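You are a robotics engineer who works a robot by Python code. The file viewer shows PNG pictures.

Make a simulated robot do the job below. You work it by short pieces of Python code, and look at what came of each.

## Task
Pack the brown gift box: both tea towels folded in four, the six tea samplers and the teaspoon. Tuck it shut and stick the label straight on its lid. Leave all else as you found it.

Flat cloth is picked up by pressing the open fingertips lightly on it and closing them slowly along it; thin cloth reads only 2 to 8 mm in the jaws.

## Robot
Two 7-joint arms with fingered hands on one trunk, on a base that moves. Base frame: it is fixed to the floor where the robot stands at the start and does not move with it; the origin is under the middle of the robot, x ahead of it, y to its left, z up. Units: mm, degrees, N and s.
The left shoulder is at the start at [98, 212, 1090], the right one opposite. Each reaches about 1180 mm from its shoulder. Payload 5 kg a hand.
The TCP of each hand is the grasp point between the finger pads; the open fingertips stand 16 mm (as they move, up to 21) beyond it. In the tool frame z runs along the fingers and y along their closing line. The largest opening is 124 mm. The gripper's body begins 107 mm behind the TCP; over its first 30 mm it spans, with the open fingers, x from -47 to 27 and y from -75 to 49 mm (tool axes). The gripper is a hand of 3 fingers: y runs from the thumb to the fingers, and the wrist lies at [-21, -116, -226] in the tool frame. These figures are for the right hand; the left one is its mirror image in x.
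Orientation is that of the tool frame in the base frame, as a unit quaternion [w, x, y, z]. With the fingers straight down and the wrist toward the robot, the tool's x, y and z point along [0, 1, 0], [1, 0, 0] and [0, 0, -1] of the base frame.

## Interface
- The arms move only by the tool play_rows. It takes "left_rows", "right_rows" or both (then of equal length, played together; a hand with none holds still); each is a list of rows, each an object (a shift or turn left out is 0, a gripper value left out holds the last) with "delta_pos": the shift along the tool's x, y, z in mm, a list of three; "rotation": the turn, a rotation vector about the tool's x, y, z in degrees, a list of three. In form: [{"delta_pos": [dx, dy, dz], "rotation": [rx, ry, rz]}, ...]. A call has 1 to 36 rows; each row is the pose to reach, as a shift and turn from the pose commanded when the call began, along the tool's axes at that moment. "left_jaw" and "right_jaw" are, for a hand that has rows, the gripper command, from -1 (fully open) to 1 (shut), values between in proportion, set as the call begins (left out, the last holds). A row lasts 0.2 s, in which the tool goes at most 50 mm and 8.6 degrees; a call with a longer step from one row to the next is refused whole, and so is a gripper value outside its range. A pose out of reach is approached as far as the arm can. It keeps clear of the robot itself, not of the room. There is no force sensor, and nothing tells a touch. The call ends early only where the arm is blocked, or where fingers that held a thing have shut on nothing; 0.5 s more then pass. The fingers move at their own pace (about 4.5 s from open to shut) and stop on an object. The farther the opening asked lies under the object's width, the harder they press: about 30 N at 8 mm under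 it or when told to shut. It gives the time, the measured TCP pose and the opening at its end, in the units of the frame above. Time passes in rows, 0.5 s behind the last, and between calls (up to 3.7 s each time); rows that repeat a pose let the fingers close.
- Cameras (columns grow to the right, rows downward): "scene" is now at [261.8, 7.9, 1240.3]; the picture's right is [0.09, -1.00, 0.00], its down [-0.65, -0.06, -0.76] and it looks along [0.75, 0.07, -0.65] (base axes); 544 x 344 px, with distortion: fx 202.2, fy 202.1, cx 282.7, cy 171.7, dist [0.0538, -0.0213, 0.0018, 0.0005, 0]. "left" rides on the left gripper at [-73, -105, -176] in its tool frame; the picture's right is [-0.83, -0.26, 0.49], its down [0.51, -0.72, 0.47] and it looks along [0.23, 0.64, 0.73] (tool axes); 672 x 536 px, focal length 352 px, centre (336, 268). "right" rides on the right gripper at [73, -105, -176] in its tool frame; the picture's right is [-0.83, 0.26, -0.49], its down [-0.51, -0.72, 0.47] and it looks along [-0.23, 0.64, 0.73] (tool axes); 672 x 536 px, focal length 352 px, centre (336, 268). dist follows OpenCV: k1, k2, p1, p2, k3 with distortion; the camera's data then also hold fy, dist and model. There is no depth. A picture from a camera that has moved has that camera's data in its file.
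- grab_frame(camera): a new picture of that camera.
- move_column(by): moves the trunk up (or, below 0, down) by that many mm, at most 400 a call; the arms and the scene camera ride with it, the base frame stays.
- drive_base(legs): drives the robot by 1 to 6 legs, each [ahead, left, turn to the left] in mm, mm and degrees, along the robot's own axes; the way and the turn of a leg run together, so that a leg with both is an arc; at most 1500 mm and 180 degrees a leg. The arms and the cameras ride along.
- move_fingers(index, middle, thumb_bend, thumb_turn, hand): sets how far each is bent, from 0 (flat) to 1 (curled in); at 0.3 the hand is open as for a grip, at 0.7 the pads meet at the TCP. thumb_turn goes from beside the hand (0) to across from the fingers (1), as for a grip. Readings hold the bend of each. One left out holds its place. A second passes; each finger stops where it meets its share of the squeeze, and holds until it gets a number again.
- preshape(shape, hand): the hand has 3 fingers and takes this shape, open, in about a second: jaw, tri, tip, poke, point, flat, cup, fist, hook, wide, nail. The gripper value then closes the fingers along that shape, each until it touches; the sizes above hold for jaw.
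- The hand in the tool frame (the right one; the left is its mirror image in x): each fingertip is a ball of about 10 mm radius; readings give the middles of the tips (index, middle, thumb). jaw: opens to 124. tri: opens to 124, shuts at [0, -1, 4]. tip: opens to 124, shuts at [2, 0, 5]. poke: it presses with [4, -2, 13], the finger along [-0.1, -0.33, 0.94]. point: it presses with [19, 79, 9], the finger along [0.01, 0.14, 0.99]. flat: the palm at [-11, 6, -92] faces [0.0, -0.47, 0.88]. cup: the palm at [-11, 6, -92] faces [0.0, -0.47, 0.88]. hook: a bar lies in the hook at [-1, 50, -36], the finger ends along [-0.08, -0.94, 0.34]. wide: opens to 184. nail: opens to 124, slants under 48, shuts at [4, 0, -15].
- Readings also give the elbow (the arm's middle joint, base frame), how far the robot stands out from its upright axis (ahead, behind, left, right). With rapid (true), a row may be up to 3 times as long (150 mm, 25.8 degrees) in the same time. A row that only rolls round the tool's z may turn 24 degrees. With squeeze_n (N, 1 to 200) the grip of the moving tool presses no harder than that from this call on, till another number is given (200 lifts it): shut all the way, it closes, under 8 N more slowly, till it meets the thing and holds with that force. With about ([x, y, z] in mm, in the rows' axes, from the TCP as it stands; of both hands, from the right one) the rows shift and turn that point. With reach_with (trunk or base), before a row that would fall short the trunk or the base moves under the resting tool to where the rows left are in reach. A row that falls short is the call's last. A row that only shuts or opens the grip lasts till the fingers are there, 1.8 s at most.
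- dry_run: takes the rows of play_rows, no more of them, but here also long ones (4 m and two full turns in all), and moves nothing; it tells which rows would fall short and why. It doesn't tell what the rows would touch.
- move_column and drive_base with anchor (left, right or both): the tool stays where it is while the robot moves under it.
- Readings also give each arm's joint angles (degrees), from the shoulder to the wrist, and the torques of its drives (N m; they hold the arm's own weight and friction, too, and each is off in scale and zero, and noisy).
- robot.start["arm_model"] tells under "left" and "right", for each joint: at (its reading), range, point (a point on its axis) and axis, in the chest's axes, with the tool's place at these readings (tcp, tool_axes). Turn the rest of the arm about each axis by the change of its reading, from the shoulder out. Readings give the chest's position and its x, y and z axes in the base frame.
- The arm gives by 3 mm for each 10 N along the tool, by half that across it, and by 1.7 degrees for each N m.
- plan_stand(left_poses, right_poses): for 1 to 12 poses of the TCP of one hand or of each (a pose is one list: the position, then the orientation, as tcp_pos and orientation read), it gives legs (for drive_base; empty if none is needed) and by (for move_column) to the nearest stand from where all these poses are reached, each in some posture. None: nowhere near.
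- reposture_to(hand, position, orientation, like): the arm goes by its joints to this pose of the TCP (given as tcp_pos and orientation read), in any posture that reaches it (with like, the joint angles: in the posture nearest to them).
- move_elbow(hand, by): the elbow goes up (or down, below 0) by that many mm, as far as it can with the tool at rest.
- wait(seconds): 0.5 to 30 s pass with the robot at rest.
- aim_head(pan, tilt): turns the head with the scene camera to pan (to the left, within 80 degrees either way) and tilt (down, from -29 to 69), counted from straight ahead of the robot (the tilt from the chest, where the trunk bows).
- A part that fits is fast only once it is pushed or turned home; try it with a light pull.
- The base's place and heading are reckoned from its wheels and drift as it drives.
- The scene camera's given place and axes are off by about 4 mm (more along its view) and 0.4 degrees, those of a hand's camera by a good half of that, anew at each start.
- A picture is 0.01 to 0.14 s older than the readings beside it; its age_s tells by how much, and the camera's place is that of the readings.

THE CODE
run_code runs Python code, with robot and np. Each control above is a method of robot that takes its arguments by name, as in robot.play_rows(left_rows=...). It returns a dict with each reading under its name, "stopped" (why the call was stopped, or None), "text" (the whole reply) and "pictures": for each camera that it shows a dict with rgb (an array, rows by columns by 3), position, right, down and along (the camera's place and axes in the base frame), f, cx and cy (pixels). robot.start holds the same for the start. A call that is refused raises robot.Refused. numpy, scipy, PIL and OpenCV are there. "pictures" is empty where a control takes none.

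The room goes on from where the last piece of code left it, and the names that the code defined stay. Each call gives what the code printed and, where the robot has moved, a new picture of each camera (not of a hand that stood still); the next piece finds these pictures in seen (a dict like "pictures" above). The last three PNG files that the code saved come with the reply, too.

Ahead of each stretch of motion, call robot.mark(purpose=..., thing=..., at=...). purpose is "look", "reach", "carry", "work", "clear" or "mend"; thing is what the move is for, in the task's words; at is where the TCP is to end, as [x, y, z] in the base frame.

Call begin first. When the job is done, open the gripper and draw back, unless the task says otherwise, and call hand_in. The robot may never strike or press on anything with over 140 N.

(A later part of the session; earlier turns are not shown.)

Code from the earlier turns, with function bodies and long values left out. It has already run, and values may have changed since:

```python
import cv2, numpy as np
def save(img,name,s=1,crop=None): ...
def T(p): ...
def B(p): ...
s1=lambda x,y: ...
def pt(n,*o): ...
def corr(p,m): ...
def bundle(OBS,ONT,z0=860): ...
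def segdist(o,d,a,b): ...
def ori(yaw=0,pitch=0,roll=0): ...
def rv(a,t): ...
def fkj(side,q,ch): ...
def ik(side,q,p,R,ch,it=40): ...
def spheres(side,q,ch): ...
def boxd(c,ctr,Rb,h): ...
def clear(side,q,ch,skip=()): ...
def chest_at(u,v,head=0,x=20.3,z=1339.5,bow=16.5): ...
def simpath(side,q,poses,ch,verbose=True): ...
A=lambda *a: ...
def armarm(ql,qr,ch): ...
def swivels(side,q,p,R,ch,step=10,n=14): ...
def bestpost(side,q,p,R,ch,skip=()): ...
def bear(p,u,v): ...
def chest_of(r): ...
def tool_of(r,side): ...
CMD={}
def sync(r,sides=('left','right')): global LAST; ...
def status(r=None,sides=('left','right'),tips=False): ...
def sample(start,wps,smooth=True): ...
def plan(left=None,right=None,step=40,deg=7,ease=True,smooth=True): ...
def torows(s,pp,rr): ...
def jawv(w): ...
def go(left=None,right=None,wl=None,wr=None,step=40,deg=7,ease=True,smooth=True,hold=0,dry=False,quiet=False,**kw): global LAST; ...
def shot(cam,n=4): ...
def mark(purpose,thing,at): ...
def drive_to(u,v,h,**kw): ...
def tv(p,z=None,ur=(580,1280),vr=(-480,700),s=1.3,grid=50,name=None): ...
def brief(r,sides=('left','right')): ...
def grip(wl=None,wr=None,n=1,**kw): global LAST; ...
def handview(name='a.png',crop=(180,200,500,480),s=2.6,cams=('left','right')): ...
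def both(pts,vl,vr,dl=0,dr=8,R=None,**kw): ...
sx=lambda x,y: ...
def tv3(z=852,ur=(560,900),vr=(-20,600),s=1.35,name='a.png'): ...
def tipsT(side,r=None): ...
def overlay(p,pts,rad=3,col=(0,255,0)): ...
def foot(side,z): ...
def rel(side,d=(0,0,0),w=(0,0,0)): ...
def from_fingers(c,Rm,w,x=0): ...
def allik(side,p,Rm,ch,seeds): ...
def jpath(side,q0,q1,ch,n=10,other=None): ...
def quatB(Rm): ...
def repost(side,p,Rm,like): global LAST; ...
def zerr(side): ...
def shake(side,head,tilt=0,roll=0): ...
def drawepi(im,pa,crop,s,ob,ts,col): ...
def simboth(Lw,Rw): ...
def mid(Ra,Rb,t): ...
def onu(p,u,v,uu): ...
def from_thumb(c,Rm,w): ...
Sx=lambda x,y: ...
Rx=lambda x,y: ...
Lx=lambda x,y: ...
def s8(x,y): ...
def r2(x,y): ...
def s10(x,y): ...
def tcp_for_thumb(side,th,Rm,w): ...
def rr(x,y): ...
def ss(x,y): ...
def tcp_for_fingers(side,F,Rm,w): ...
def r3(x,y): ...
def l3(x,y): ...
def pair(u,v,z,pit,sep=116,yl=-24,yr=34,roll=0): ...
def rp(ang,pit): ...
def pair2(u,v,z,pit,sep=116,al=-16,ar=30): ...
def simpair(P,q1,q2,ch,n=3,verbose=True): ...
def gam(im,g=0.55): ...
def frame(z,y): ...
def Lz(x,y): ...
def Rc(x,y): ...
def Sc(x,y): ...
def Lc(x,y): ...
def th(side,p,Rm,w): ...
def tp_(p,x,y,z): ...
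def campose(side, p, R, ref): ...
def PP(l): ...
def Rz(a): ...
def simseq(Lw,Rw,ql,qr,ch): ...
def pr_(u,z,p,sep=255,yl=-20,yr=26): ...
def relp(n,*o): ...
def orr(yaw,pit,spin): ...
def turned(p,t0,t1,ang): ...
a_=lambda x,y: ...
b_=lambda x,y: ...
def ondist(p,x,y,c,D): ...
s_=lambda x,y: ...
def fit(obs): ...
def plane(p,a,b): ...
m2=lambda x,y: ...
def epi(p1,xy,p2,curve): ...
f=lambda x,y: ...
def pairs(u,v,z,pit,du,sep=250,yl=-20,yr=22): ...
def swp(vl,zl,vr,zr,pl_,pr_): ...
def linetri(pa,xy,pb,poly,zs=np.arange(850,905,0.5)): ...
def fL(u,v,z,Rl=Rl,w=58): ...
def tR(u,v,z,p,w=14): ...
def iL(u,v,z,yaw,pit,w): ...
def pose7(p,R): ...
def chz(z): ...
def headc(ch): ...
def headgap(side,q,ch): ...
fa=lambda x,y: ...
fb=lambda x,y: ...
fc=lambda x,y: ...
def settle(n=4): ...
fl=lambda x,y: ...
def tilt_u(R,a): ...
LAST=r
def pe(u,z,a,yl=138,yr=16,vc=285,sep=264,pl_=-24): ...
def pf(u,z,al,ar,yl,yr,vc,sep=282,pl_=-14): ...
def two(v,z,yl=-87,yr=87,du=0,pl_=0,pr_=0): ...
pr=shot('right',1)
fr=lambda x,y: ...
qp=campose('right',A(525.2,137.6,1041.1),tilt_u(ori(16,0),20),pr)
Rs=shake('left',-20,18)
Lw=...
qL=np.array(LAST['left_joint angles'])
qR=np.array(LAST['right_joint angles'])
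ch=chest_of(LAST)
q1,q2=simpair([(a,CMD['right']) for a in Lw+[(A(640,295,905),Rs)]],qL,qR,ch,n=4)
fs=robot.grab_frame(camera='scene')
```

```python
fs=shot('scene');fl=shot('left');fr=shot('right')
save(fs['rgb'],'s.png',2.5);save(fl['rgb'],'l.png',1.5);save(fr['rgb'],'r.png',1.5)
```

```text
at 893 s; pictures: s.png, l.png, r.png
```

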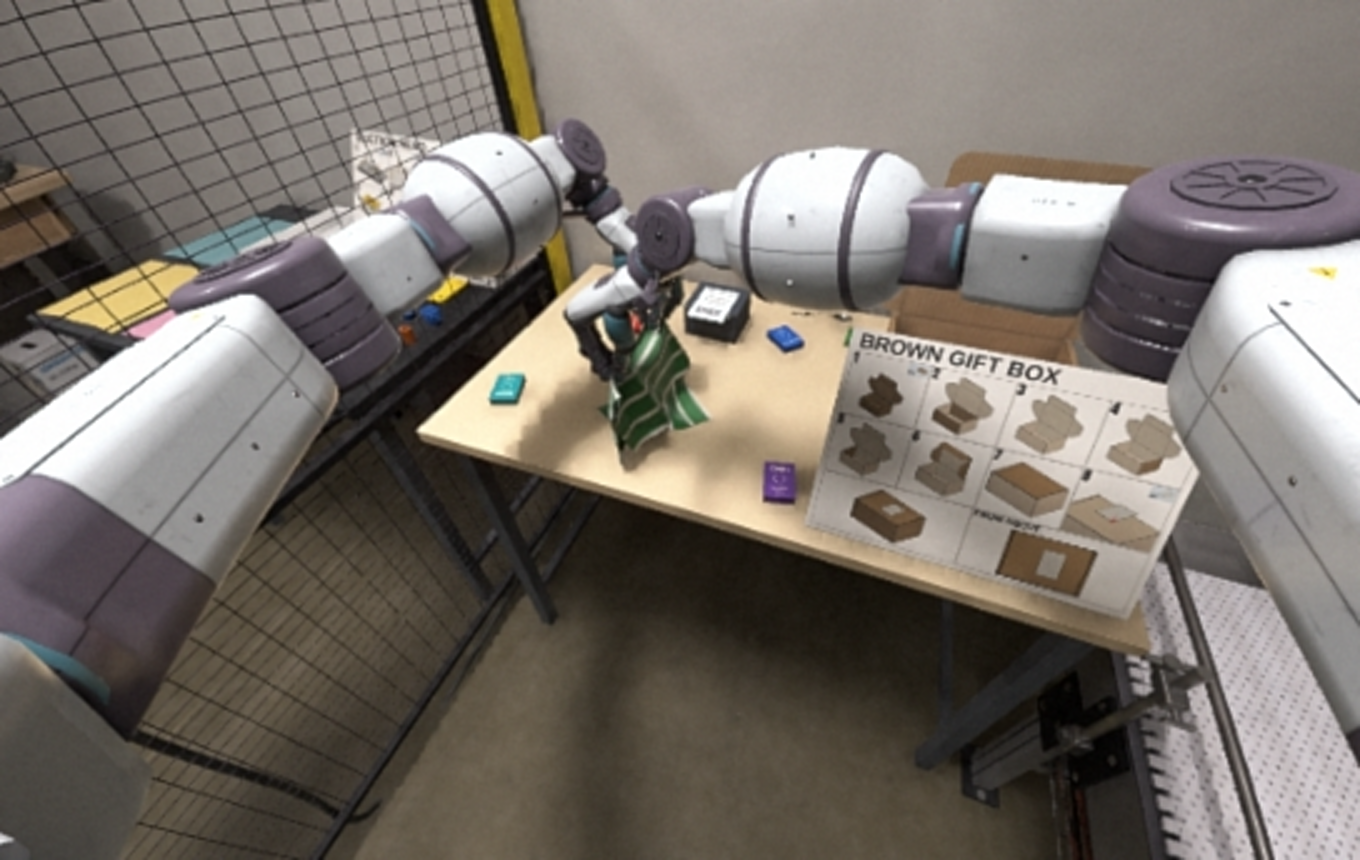

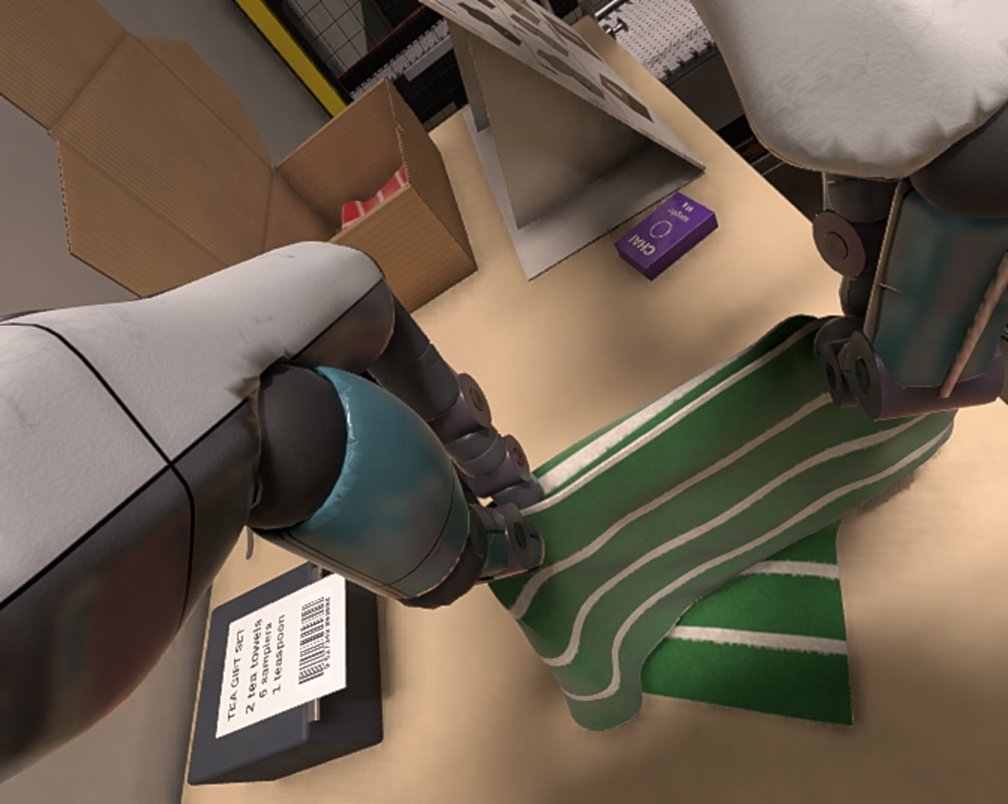

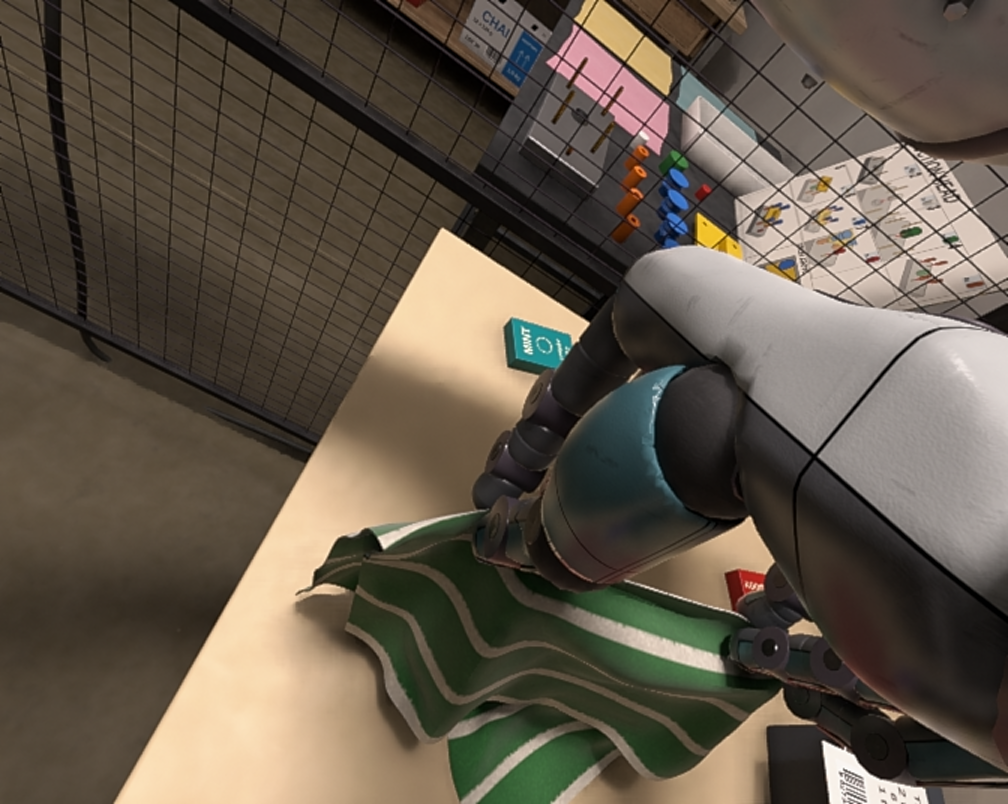

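```python
ch=chest_of(LAST)
qL=np.array(LAST['left_joint angles'],float); qR=np.array(LAST['right_joint angles'],float)
Rs=shake('left',-20,18)
for Lw in ([(A(836,292,1062),ori(-87,0)),(A(775,395,1050),ori(-55,12)),(A(665,420,985),ori(-22,42)),(A(565,355,935),Rs)],
           [(A(836,292,1062),ori(-87,0)),(A(790,400,1045),ori(-60,15)),(A(690,420,975),ori(-35,48)),(A(575,360,925),Rs)]):
    simpair([(a,CMD['right']) for a in Lw],qL,qR,ch,n=5); print()
print(np.round(Rs,2)); print(np.round(ori(-20,72),2))
```

```text
[ 760.  288. 1044.] err 0 gap 74 L [ 95  30 -71  46 111 -88 -82] R [ 107    9 -102   77  102  -42  -15] {}
[ 730.  340. 1038.] err 0 gap 60 L [ 84  53 -64  70 116 -63 -59] R [ 107    9 -102   77  102  -42  -15] {}
[ 674.  352. 1005.] err 0 gap 46 L [ 29  69 -29 101 151 -10 -85] R [ 107    9 -102   77  102  -42  -15] {'fence': (47, 'lelbow')}
[624. 320. 980.] err 0 gap 103 L [ -4  30   1 124 163  35 -54] R [ 107    9 -102   77  102  -42  -15] {}

[ 760.  288. 1044.] err 0 gap 74 L [ 95  30 -71  46 111 -88 -82] R [ 107    9 -102   77  102  -42  -15] {}
[ 737.  342. 1035.] err 0 gap 70 L [ 84  49 -62  62 120 -68 -69] R [ 107    9 -102   77  102  -42  -15] {}
[ 687.  352. 1000.] err 0 gap 60 L [ 36  62 -31  87 158 -33 -98] R [ 107    9 -102   77  102  -42  -15] {'fence': (60, 'lfore')}
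[630. 322. 975.] err 0 gap 109 L [ -3  30   0 122 162  34 -53] R [ 107    9 -102   77  102  -42  -15] {}

[[-0.3  0.3  0.9]
 [ 0.1  0.9 -0.3]
 [-0.9  0.  -0.3]]
[[ 0.3  0.3  0.9]
 [ 0.9 -0.1 -0.3]
 [ 0.   0.9 -0.3]]
at 893 s; pictures: none, as the robot has not moved
```

```python
mark('mend','green tea towel (refold: take its near corner)',A(575,360,925))
r=go(left=[(CMD['left'][0]+A(0,0,3),CMD['left'][1])],wl=36,hold=3,quiet=True)
Lw=[(A(836,292,1062),ori(-87,0)),(A(790,400,1045),ori(-60,15)),(A(690,420,975),ori(-35,48)),(A(575,360,925),Rs)]
r=go(left=Lw,wl=50)
fs=shot('scene');fl=shot('left');fr=shot('right')
save(fs['rgb'],'s.png',6,crop=(190,90,330,210));save(fl['rgb'],'l.png',1.5);save(fr['rgb'],'r.png',1.5)
```

```text
t 900.3 stopped None base [33.2, -71.4, 20.5] chest [  36.8  -76.4 1343.4]
left tcp [576.9 359.5 926. ] err [ 1.9 -0.5  1. ] [ 0.1  0.3 -0.3] w 47.8 elb [-102.3  424.8  976.1] q [ -2.  40.  -7. 122. 155.  38. -38.] {'fence': (214, 'elbow'), 'legL': (220, 'knuckle'), 'sign': (402, 'thumb')}
at 900 s; pictures: scene, left, s.png, l.png, r.png
```

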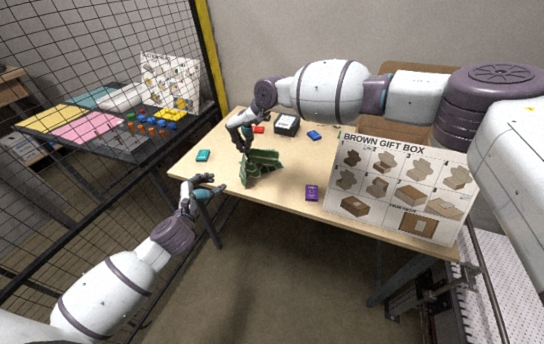

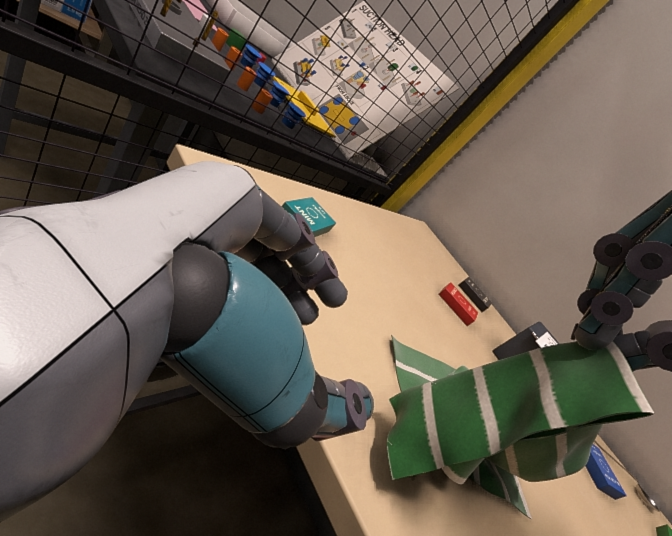

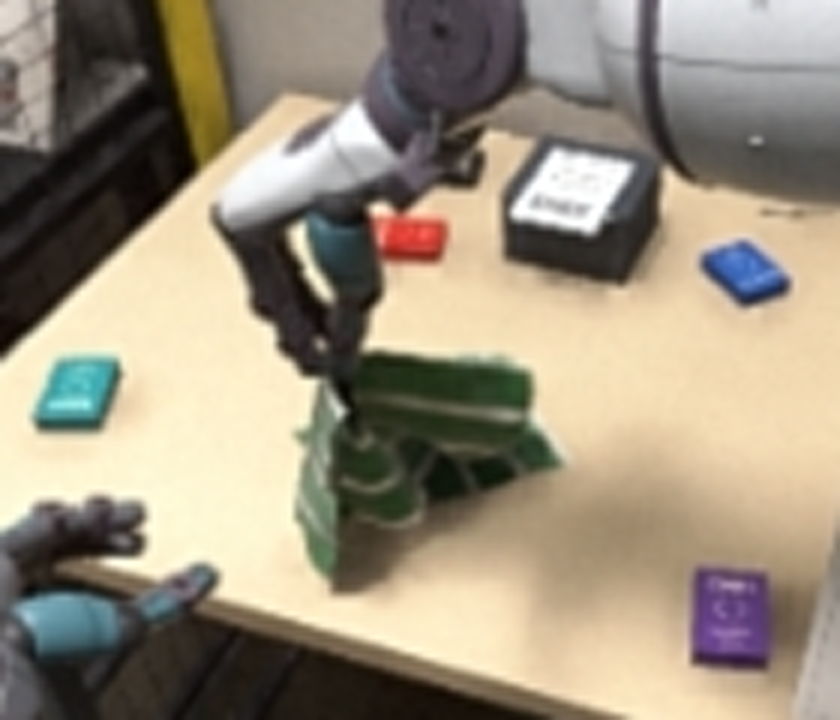

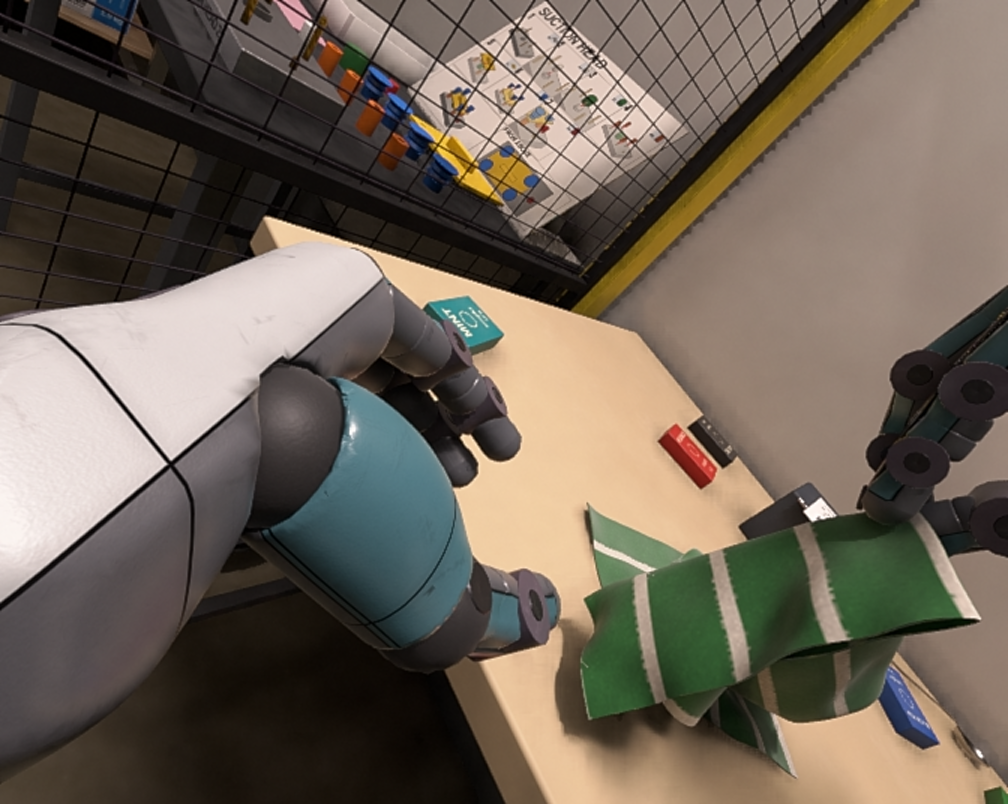

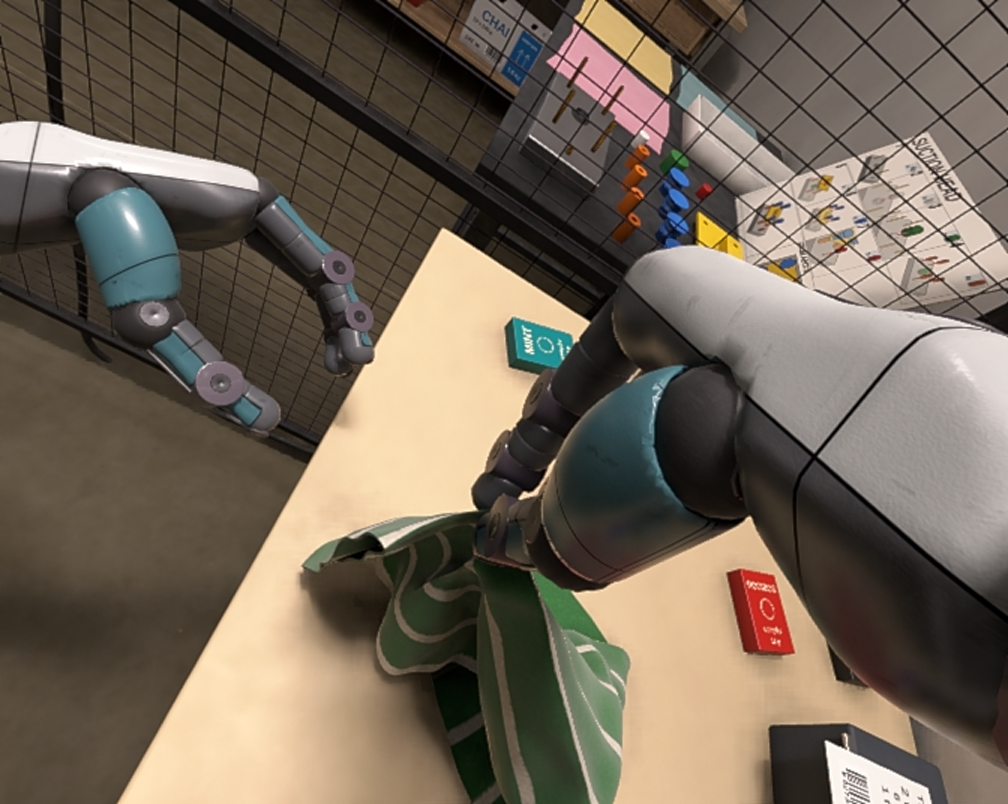

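```python
save(gam(fl['rgb'],0.8),'l.png',4,crop=(370,320,672,536));save(gam(fr['rgb'],0.8),'r.png',5,crop=(185,320,400,480))
c=pt('corner',(fl,393,479),(fr,202,378))
pt('corner s',(fl,393,479),(fs,245.5,188))
pt('corner s',(fr,202,378),(fs,245.5,188))
pt('ridge end',(fl,653,413),(fr,254,367))
print(tipsT('left'))
```

```text
corner [631.5 276.1 873.5] [1.2, 1.2]
corner s [628.2 273.6 871.3] [3.5, 3.5]
corner s [633.8 279.7 857.9] [2.1, 2.1]
ridge end [ 640.7  247.9 1025.8] [0.2, 0.2]
[[596.3 390.  933.5]
 [588.2 391.6 910.6]
 [567.9 324.6 924.8]]
at 900 s; pictures: l.png, r.png
```

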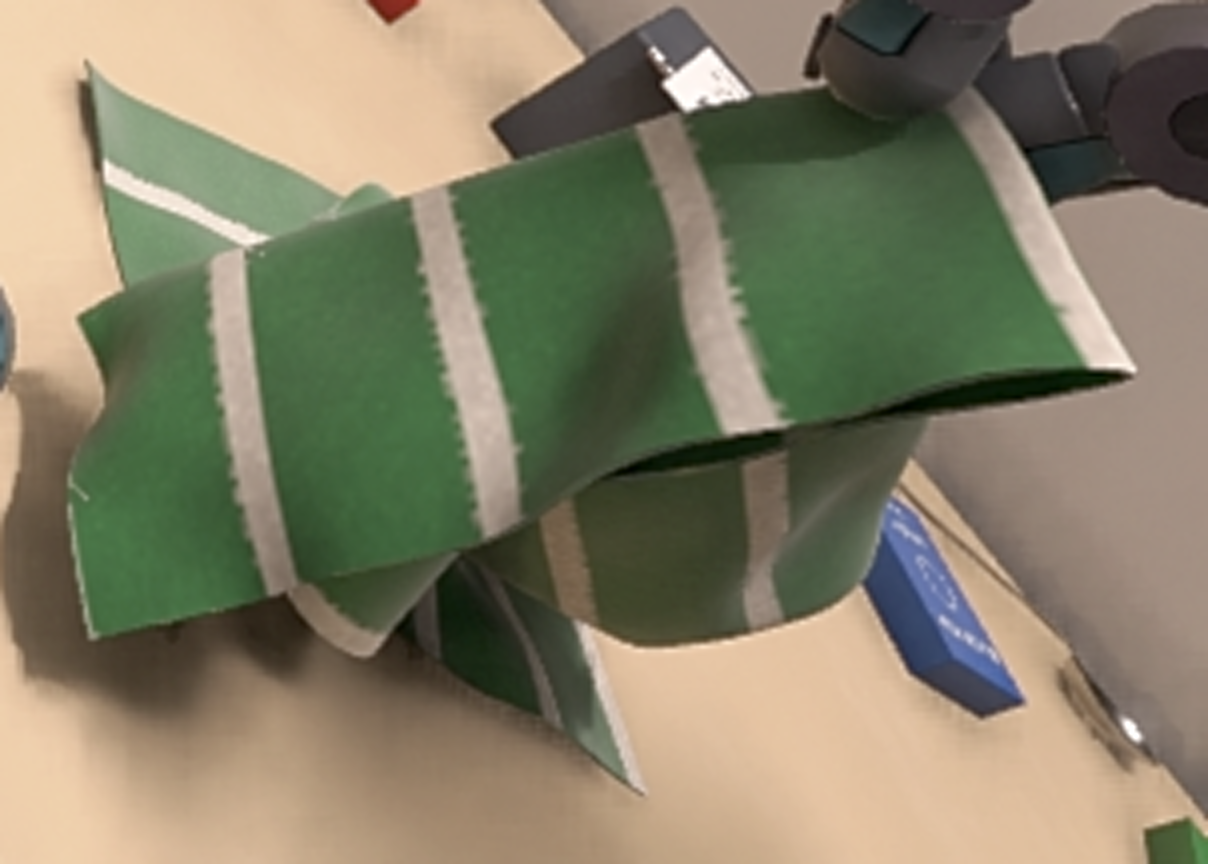

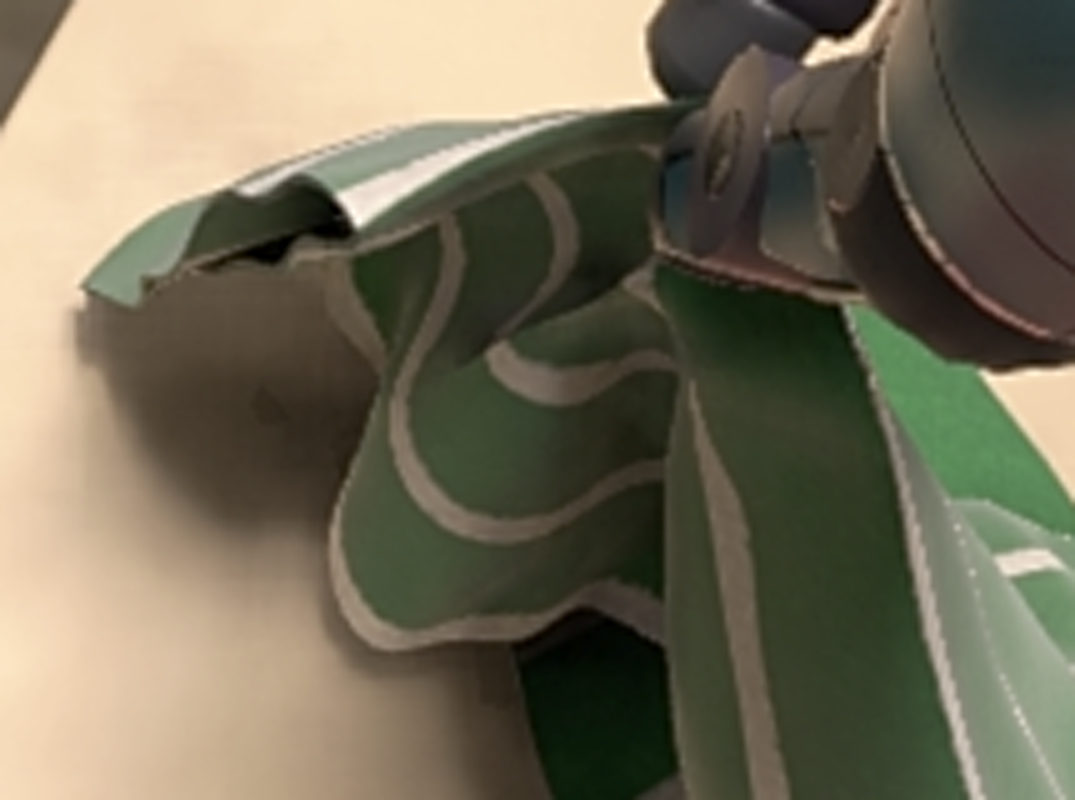

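```python
fl=shot('left',8);fr=shot('right',8)
save(gam(fl['rgb'],0.55),'l.png',10,crop=(375,420,485,500));save(gam(fr['rgb'],0.6),'r.png',10,crop=(190,335,290,405))
pt('white corner?',(fl,413.7,478),(fr,214,376))
pt('s1 hem',(fl,370+280/4,320+592/4),(fr,185+135/5,320+305/5))
pt('s2 hem',(fl,370+495/4,320+535/4),(fr,185+235/5,320+190/5))
pt('white edge bulge',(fl,370+360/4,320+657/4),(fr,185+360/5,320+630/5))
pt('lower hem white corner',(fl,370+645/4,320+797/4),(fs,190+565/6,90+465/6))
print(T(fl['position']),T(fr['position']))
```

```text
white corner? [637.1 273.7 887.4] [5.0, 5.0]
s1 hem [637.1 267.9 906.9] [0.5, 0.5]
s2 hem [635.7 269.  948.8] [7.3, 7.3]
white edge bulge [698.1 240.2 877.4] [1.3, 1.3]
lower hem white corner [797.1 163.6 864.4] [0.4, 0.4]
[ 407.8  313.9 1049.3] [ 604.1  180.5 1205.6]
at 900 s; pictures: l.png, r.png
```

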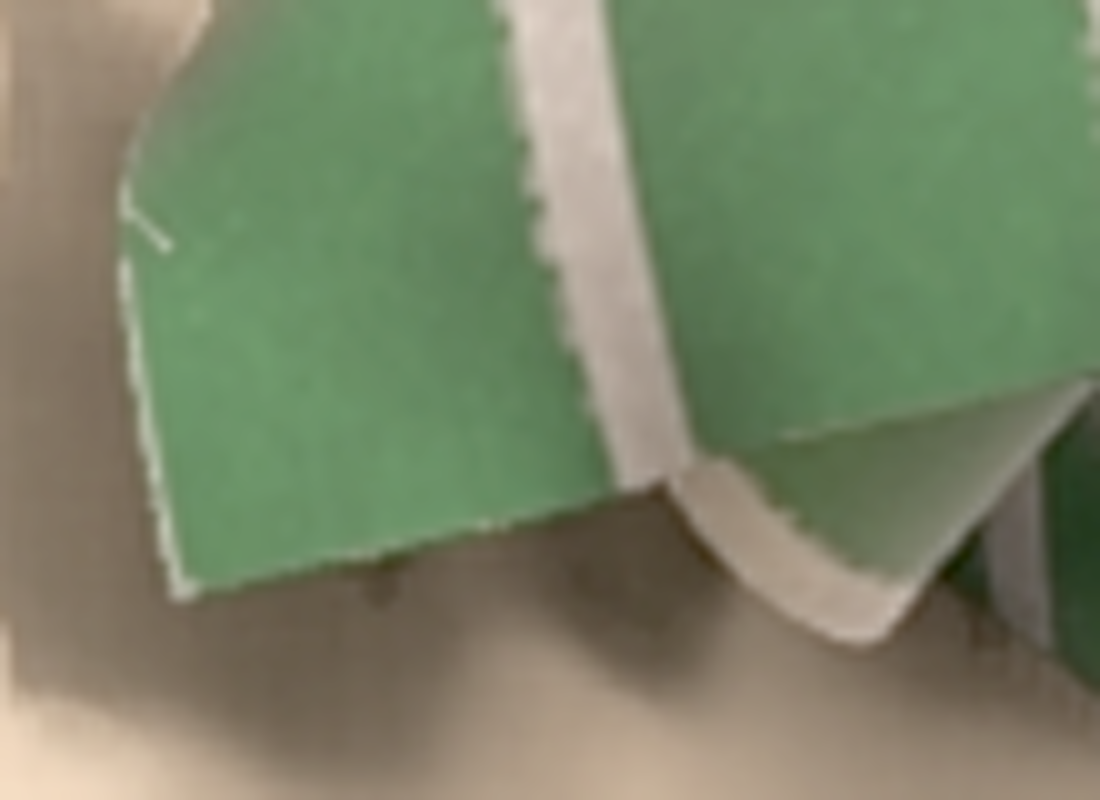

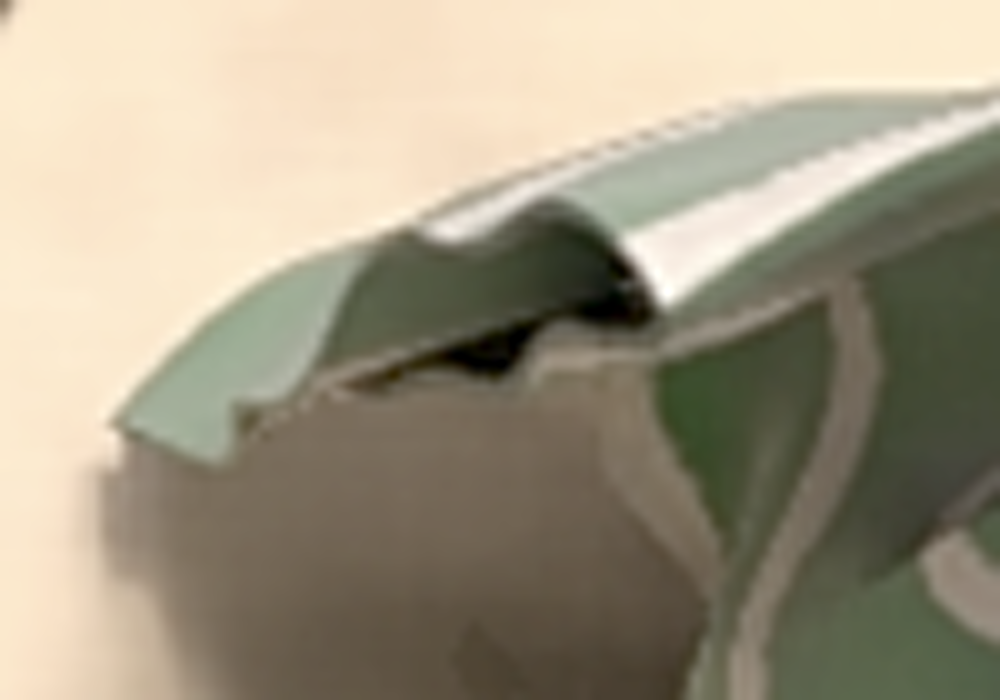

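```python
poly=[(201,377.5),(208,369),(216,362),(226,358),(232,357)]
print(linetri(fl,(387,440),fr,poly,zs=np.arange(855,905,0.5)))
print(linetri(fl,(390,399),fr,[(216,362),(226,358),(250,350),(270,345),(300,345)],zs=np.arange(850,905,0.5)))
print('s1 back',linetri(fl,(427,384),fr,[(216,362),(226,358),(250,350),(270,345),(300,345)],zs=np.arange(880,950,0.5)))
ch=chest_of(LAST)
qL=np.array(LAST['left_joint angles'],float); qR=np.array(LAST['right_joint angles'],float)
for hd in (0,15):
    Rp=shake('left',hd,14)
    P=A(646,281,893)
    simpair([((P-55*Rp[:,2],Rp),CMD['right']),((P,Rp),CMD['right'])],qL,qR,ch)
# right arm with high elbow to a side pinch
for hd,tl in ((82,20),(82,45),(70,35),(95,35)):
    print(hd,tl)
    simpath('right',qR,[(A(685,270,1075),ori(80,0)),(A(690,150,1150),mid(ori(80,0),shake('right',hd,tl),.55)),(A(730,110,1220),shake('right',hd,tl)),(A(735,190,1190),shake('right',hd,tl))],ch)
```

```text
(np.float64(0.15), array([640.2, 297.2, 878.5]))
(np.float64(0.1), array([666.7, 320.1, 882. ]))
s1 back (np.float64(0.25), array([671.9, 314.5, 915. ]))
[638. 283. 966.] err 0 gap 195 L [  3  13 -13 119 126  52 -35] R [ 107    9 -102   77  102  -42  -14] {}
[665. 283. 959.] err 0 gap 174 L [  9  12 -13 112 125  51 -35] R [ 107    9 -102   77  102  -42  -14] {'table': (41, 'lknuckle')}
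[639. 276. 966.] err 0 gap 182 L [  6   3 -15 115 111  64 -31] R [ 107    9 -102   77  102  -42  -14] {}
[665. 283. 959.] err 0 gap 161 L [ 12   3 -14 108 112  63 -30] R [ 107    9 -102   77  102  -42  -14] {'table': (43, 'lknuckle')}
82 20
right [ 685.  270. 1075.] err 0 q [ 113.   11. -104.   83.   99.  -41.   -2.] elb [ 567. -266. 1385.] {'sign': (181, 'fore'), 'table': (278, 'knuckle'), 'bfront': (358, 'fore')}
right [ 690.  150. 1150.] err 0 q [106.  39. -97. 109.  56. -24.  78.] elb [ 523. -488. 1332.] {'sign': (140, 'palm'), 'bfront': (310, 'palm'), 'bleft': (310, 'palm')}
right [ 730.  110. 1220.] err 0 q [ 79.  41. -66. 118.  22. -48. 130.] elb [ 480. -510. 1178.] {'sign': (119, 'knuckle'), 'table': (266, 'elbow'), 'bfront': (292, 'knuckle')}
right [ 735.  190. 1190.] err 0 q [ 78.  31. -68. 112.  16. -50. 132.] elb [ 503. -434. 1148.] {'sign': (143, 'palm'), 'table': (230, 'elbow'), 'post': (269, 'elbow')}
82 45
right [ 685.  270. 1075.] err 0 q [ 113.   11. -104.   83.   99.  -41.   -2.] elb [ 567. -266. 1385.] {'sign': (181, 'fore'), 'table': (278, 'knuckle'), 'bfront': (358, 'fore')}
right [ 690.  150. 1150.] err 0 q [ 117.   34. -106.  109.   60.  -35.   80.] elb [ 534. -448. 1411.] {'sign': (169, 'palm'), 'bfront': (337, 'knuckle'), 'bleft': (337, 'knuckle')}
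right [ 730.  110. 1220.] err 0 q [111.  38. -93. 115.  45. -57. 126.] elb [ 523. -485. 1374.] {'sign': (154, 'knuckle'), 'flaps': (312, 'knuckle'), 'bfront': (325, 'knuckle')}
right [ 735.  190. 1190.] err 0 q [109.  29. -94. 109.  40. -59. 129.] elb [ 553. -407. 1357.] {'sign': (184, 'knuckle'), 'flaps': (318, 'knuckle'), 'bfront': (340, 'knuckle')}
70 35
right [ 685.  270. 1075.] err 0 q [ 113.   11. -104.   83.   99.  -41.   -2.] elb [ 567. -266. 1385.] {'sign': (181, 'fore'), 'table': (278, 'knuckle'), 'bfront': (358, 'fore')}
right [ 690.  150. 1150.] err 0 q [108.  36. -98. 112.  46. -39.  91.] elb [ 531. -469. 1352.] {'sign': (161, 'palm'), 'bfront': (329, 'knuckle'), 'bleft': (329, 'knuckle')}
right [ 730.  110. 1220.] err 0 q [ 98.  37. -82. 120.  28. -70. 139.] elb [ 526. -475. 1286.] {'sign': (144, 'knuckle'), 'bfront': (318, 'knuckle'), 'bleft': (318, 'knuckle')}
right [ 735.  190. 1190.] err 0 q [ 96.  27. -84. 112.  24. -71. 141.] elb [ 550. -397. 1267.] {'sign': (173, 'knuckle'), 'flaps': (328, 'knuckle'), 'bfront': (332, 'knuckle')}
95 35
right [ 685.  270. 1075.] err 0 q [ 113.   11. -104.   83.   99.  -41.   -2.] elb [ 567. -266. 1385.] {'sign': (181, 'fore'), 'table': (278, 'knuckle'), 'bfront': (358, 'fore')}
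right [ 690.  150. 1150.] err 0 q [ 117.   35. -108.  105.   78.  -24.   60.] elb [ 531. -457. 1408.] {'sign': (156, 'palm'), 'bfront': (324, 'palm'), 'bleft': (324, 'palm')}
right [ 730.  110. 1220.] err 0 q [106.  43. -90. 112.  49. -36. 114.] elb [ 506. -521. 1336.] {'sign': (140, 'knuckle'), 'flaps': (293, 'knuckle'), 'bfront': (308, 'knuckle')}
right [ 735.  190. 1190.] err 0 q [102.  34. -90. 106.  42. -39. 119.] elb [ 539. -448. 1310.] {'sign': (159, 'palm'), 'flaps': (301, 'knuckle'), 'bfront': (324, 'palm')}
at 900 s; pictures: none, as the robot has not moved
```

```python
Rp=shake('left',30,14)
P=A(642,284.5,893)
path=[(A(580,285,910),shake('left',14,15)),(P-42*Rp[:,2],Rp),(P-2*Rp[:,2],Rp)]
simpair([(a,CMD['right']) for a in path],qL,qR,ch)
mark('mend','green tea towel (both corners of the near hem)',P)
r=go(left=path,wl=40,step=30)
fs=shot('scene');fl=shot('left');fr=shot('right')
save(gam(fl['rgb'],0.7),'l.png',3,crop=(250,200,672,536));save(gam(fr['rgb'],0.7),'r.png',5,crop=(120,280,360,480))
print(tipsT('left'))
```

```text
[632. 285. 968.] err 0 gap 182 L [  5   6 -14 118 115  64 -33] R [ 107    9 -102   77  102  -42  -14] {}
[645. 275. 964.] err 0 gap 169 L [ 12  -5 -15 107 100  76 -27] R [ 107    9 -102   77  102  -42  -14] {'table': (61, 'lthumb')}
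[662. 284. 959.] err 0 gap 149 L [ 16  -5 -13 102 101  74 -26] R [ 107    9 -102   77  102  -42  -14] {'table': (39, 'lthumb')}
t 902.7 stopped None base [33.2, -71.4, 20.5] chest [  36.4  -76.1 1344.2]
left tcp [642.5 283.5 893.6] err [ 2.2 -0.   0.1] [ 0.1  0.1 -0.4] w 40.6 elb [ 92.6 224.9 873.1] q [ 22.  11. -29. 102. 114.  91. -20.] {'sign': (138, 'fore'), 'legL': (320, 'knuckle'), 'bfront': (355, 'cam')}
[[633.8 313.5 900.6]
 [629.8 309.6 878.3]
 [661.1 258.3 893.7]]
at 904 s; pictures: scene, left, l.png, r.png
```

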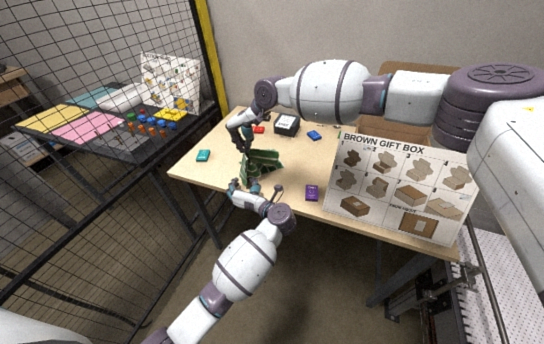

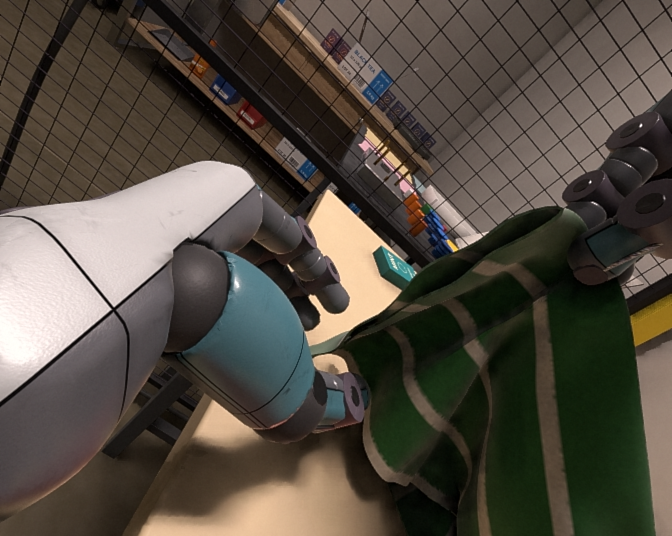

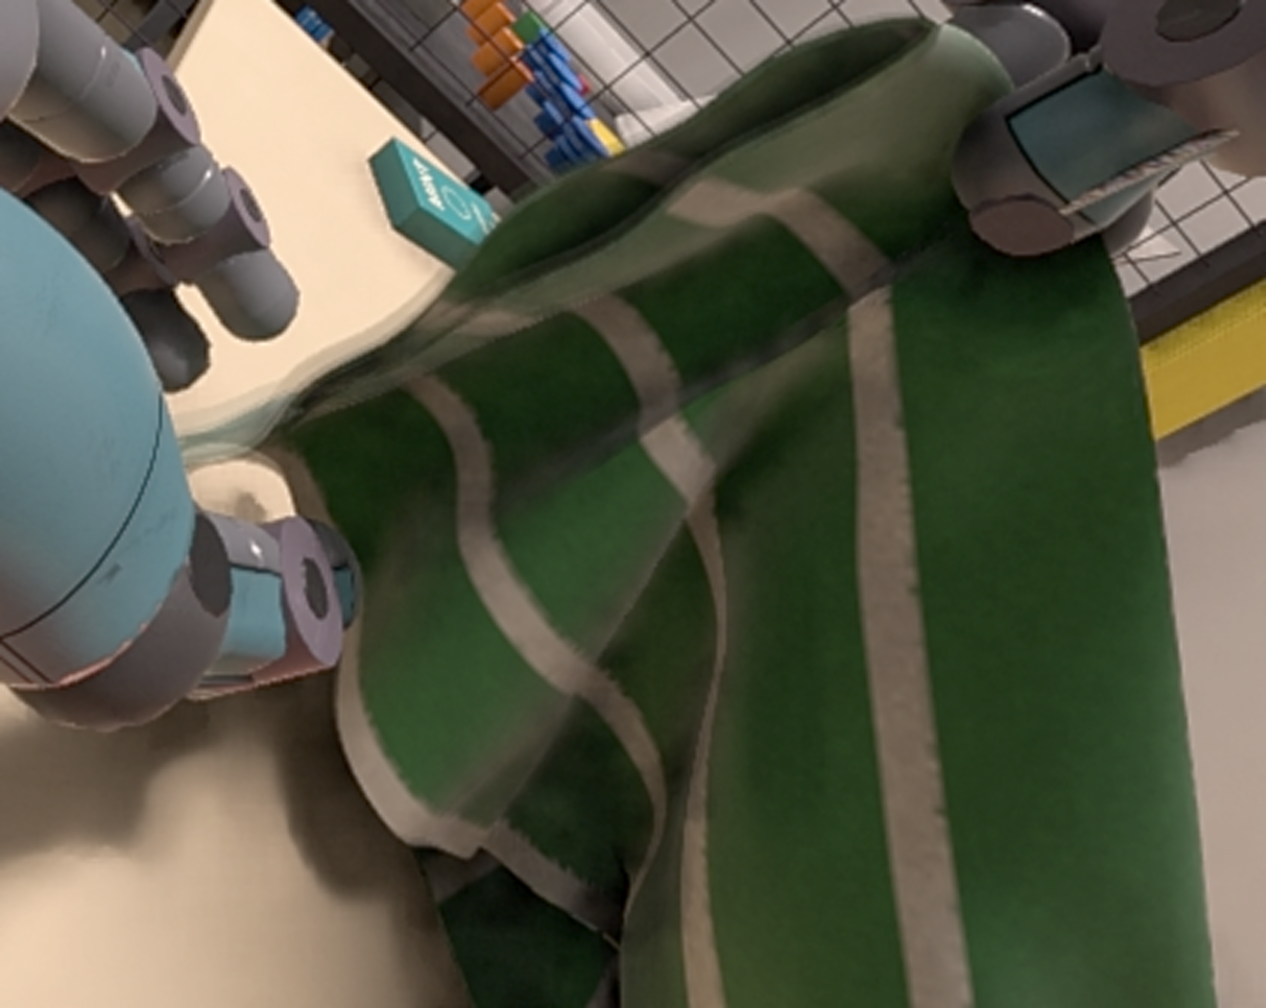

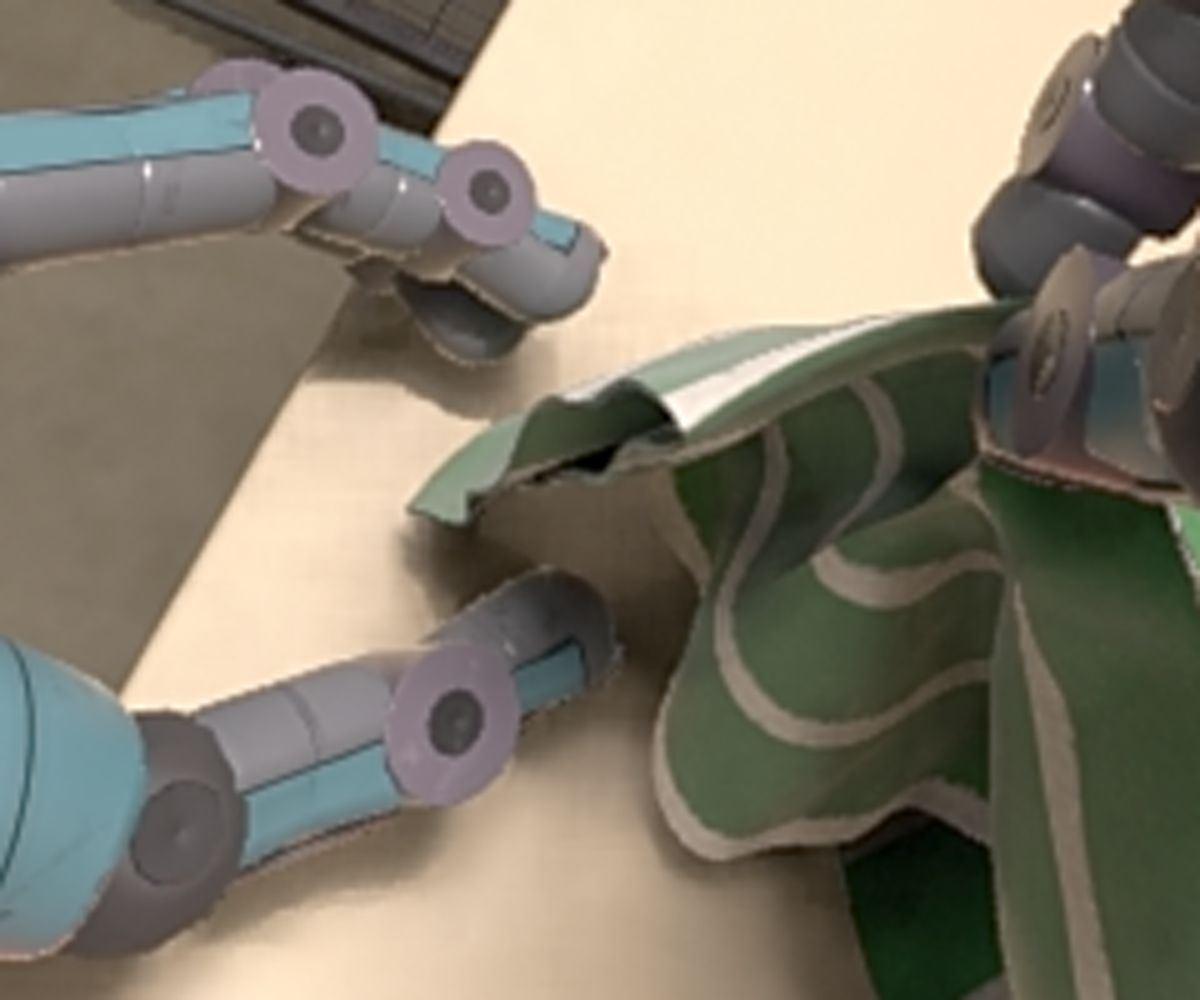

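```python
r=go(left=[(P,Rp)],wl=0,hold=7)
fl=shot('left');fr=shot('right')
save(gam(fl['rgb'],0.6),'l.png',4,crop=(250,200,560,480));save(gam(fr['rgb'],0.7),'r.png',6,crop=(160,300,340,460))
print(tipsT('left'))
```

```text
t 905.7 stopped None base [33.2, -71.4, 20.5] chest [  36.2  -76.4 1344.1]
left tcp [644.  284.1 893.6] err [ 2.  -0.4  0.6] [-0.   0.  -0.4] w 0.0 elb [ 93.5 223.9 873. ] q [ 22.  11. -28. 101. 114.  91. -20.] {'sign': (138, 'fore'), 'legL': (319, 'knuckle'), 'bfront': (354, 'cam')}
[[647.3 293.4 901. ]
 [644.1 287.3 878.5]
 [654.2 273.1 892.1]]
at 907 s; pictures: scene, left, l.png, r.png
```

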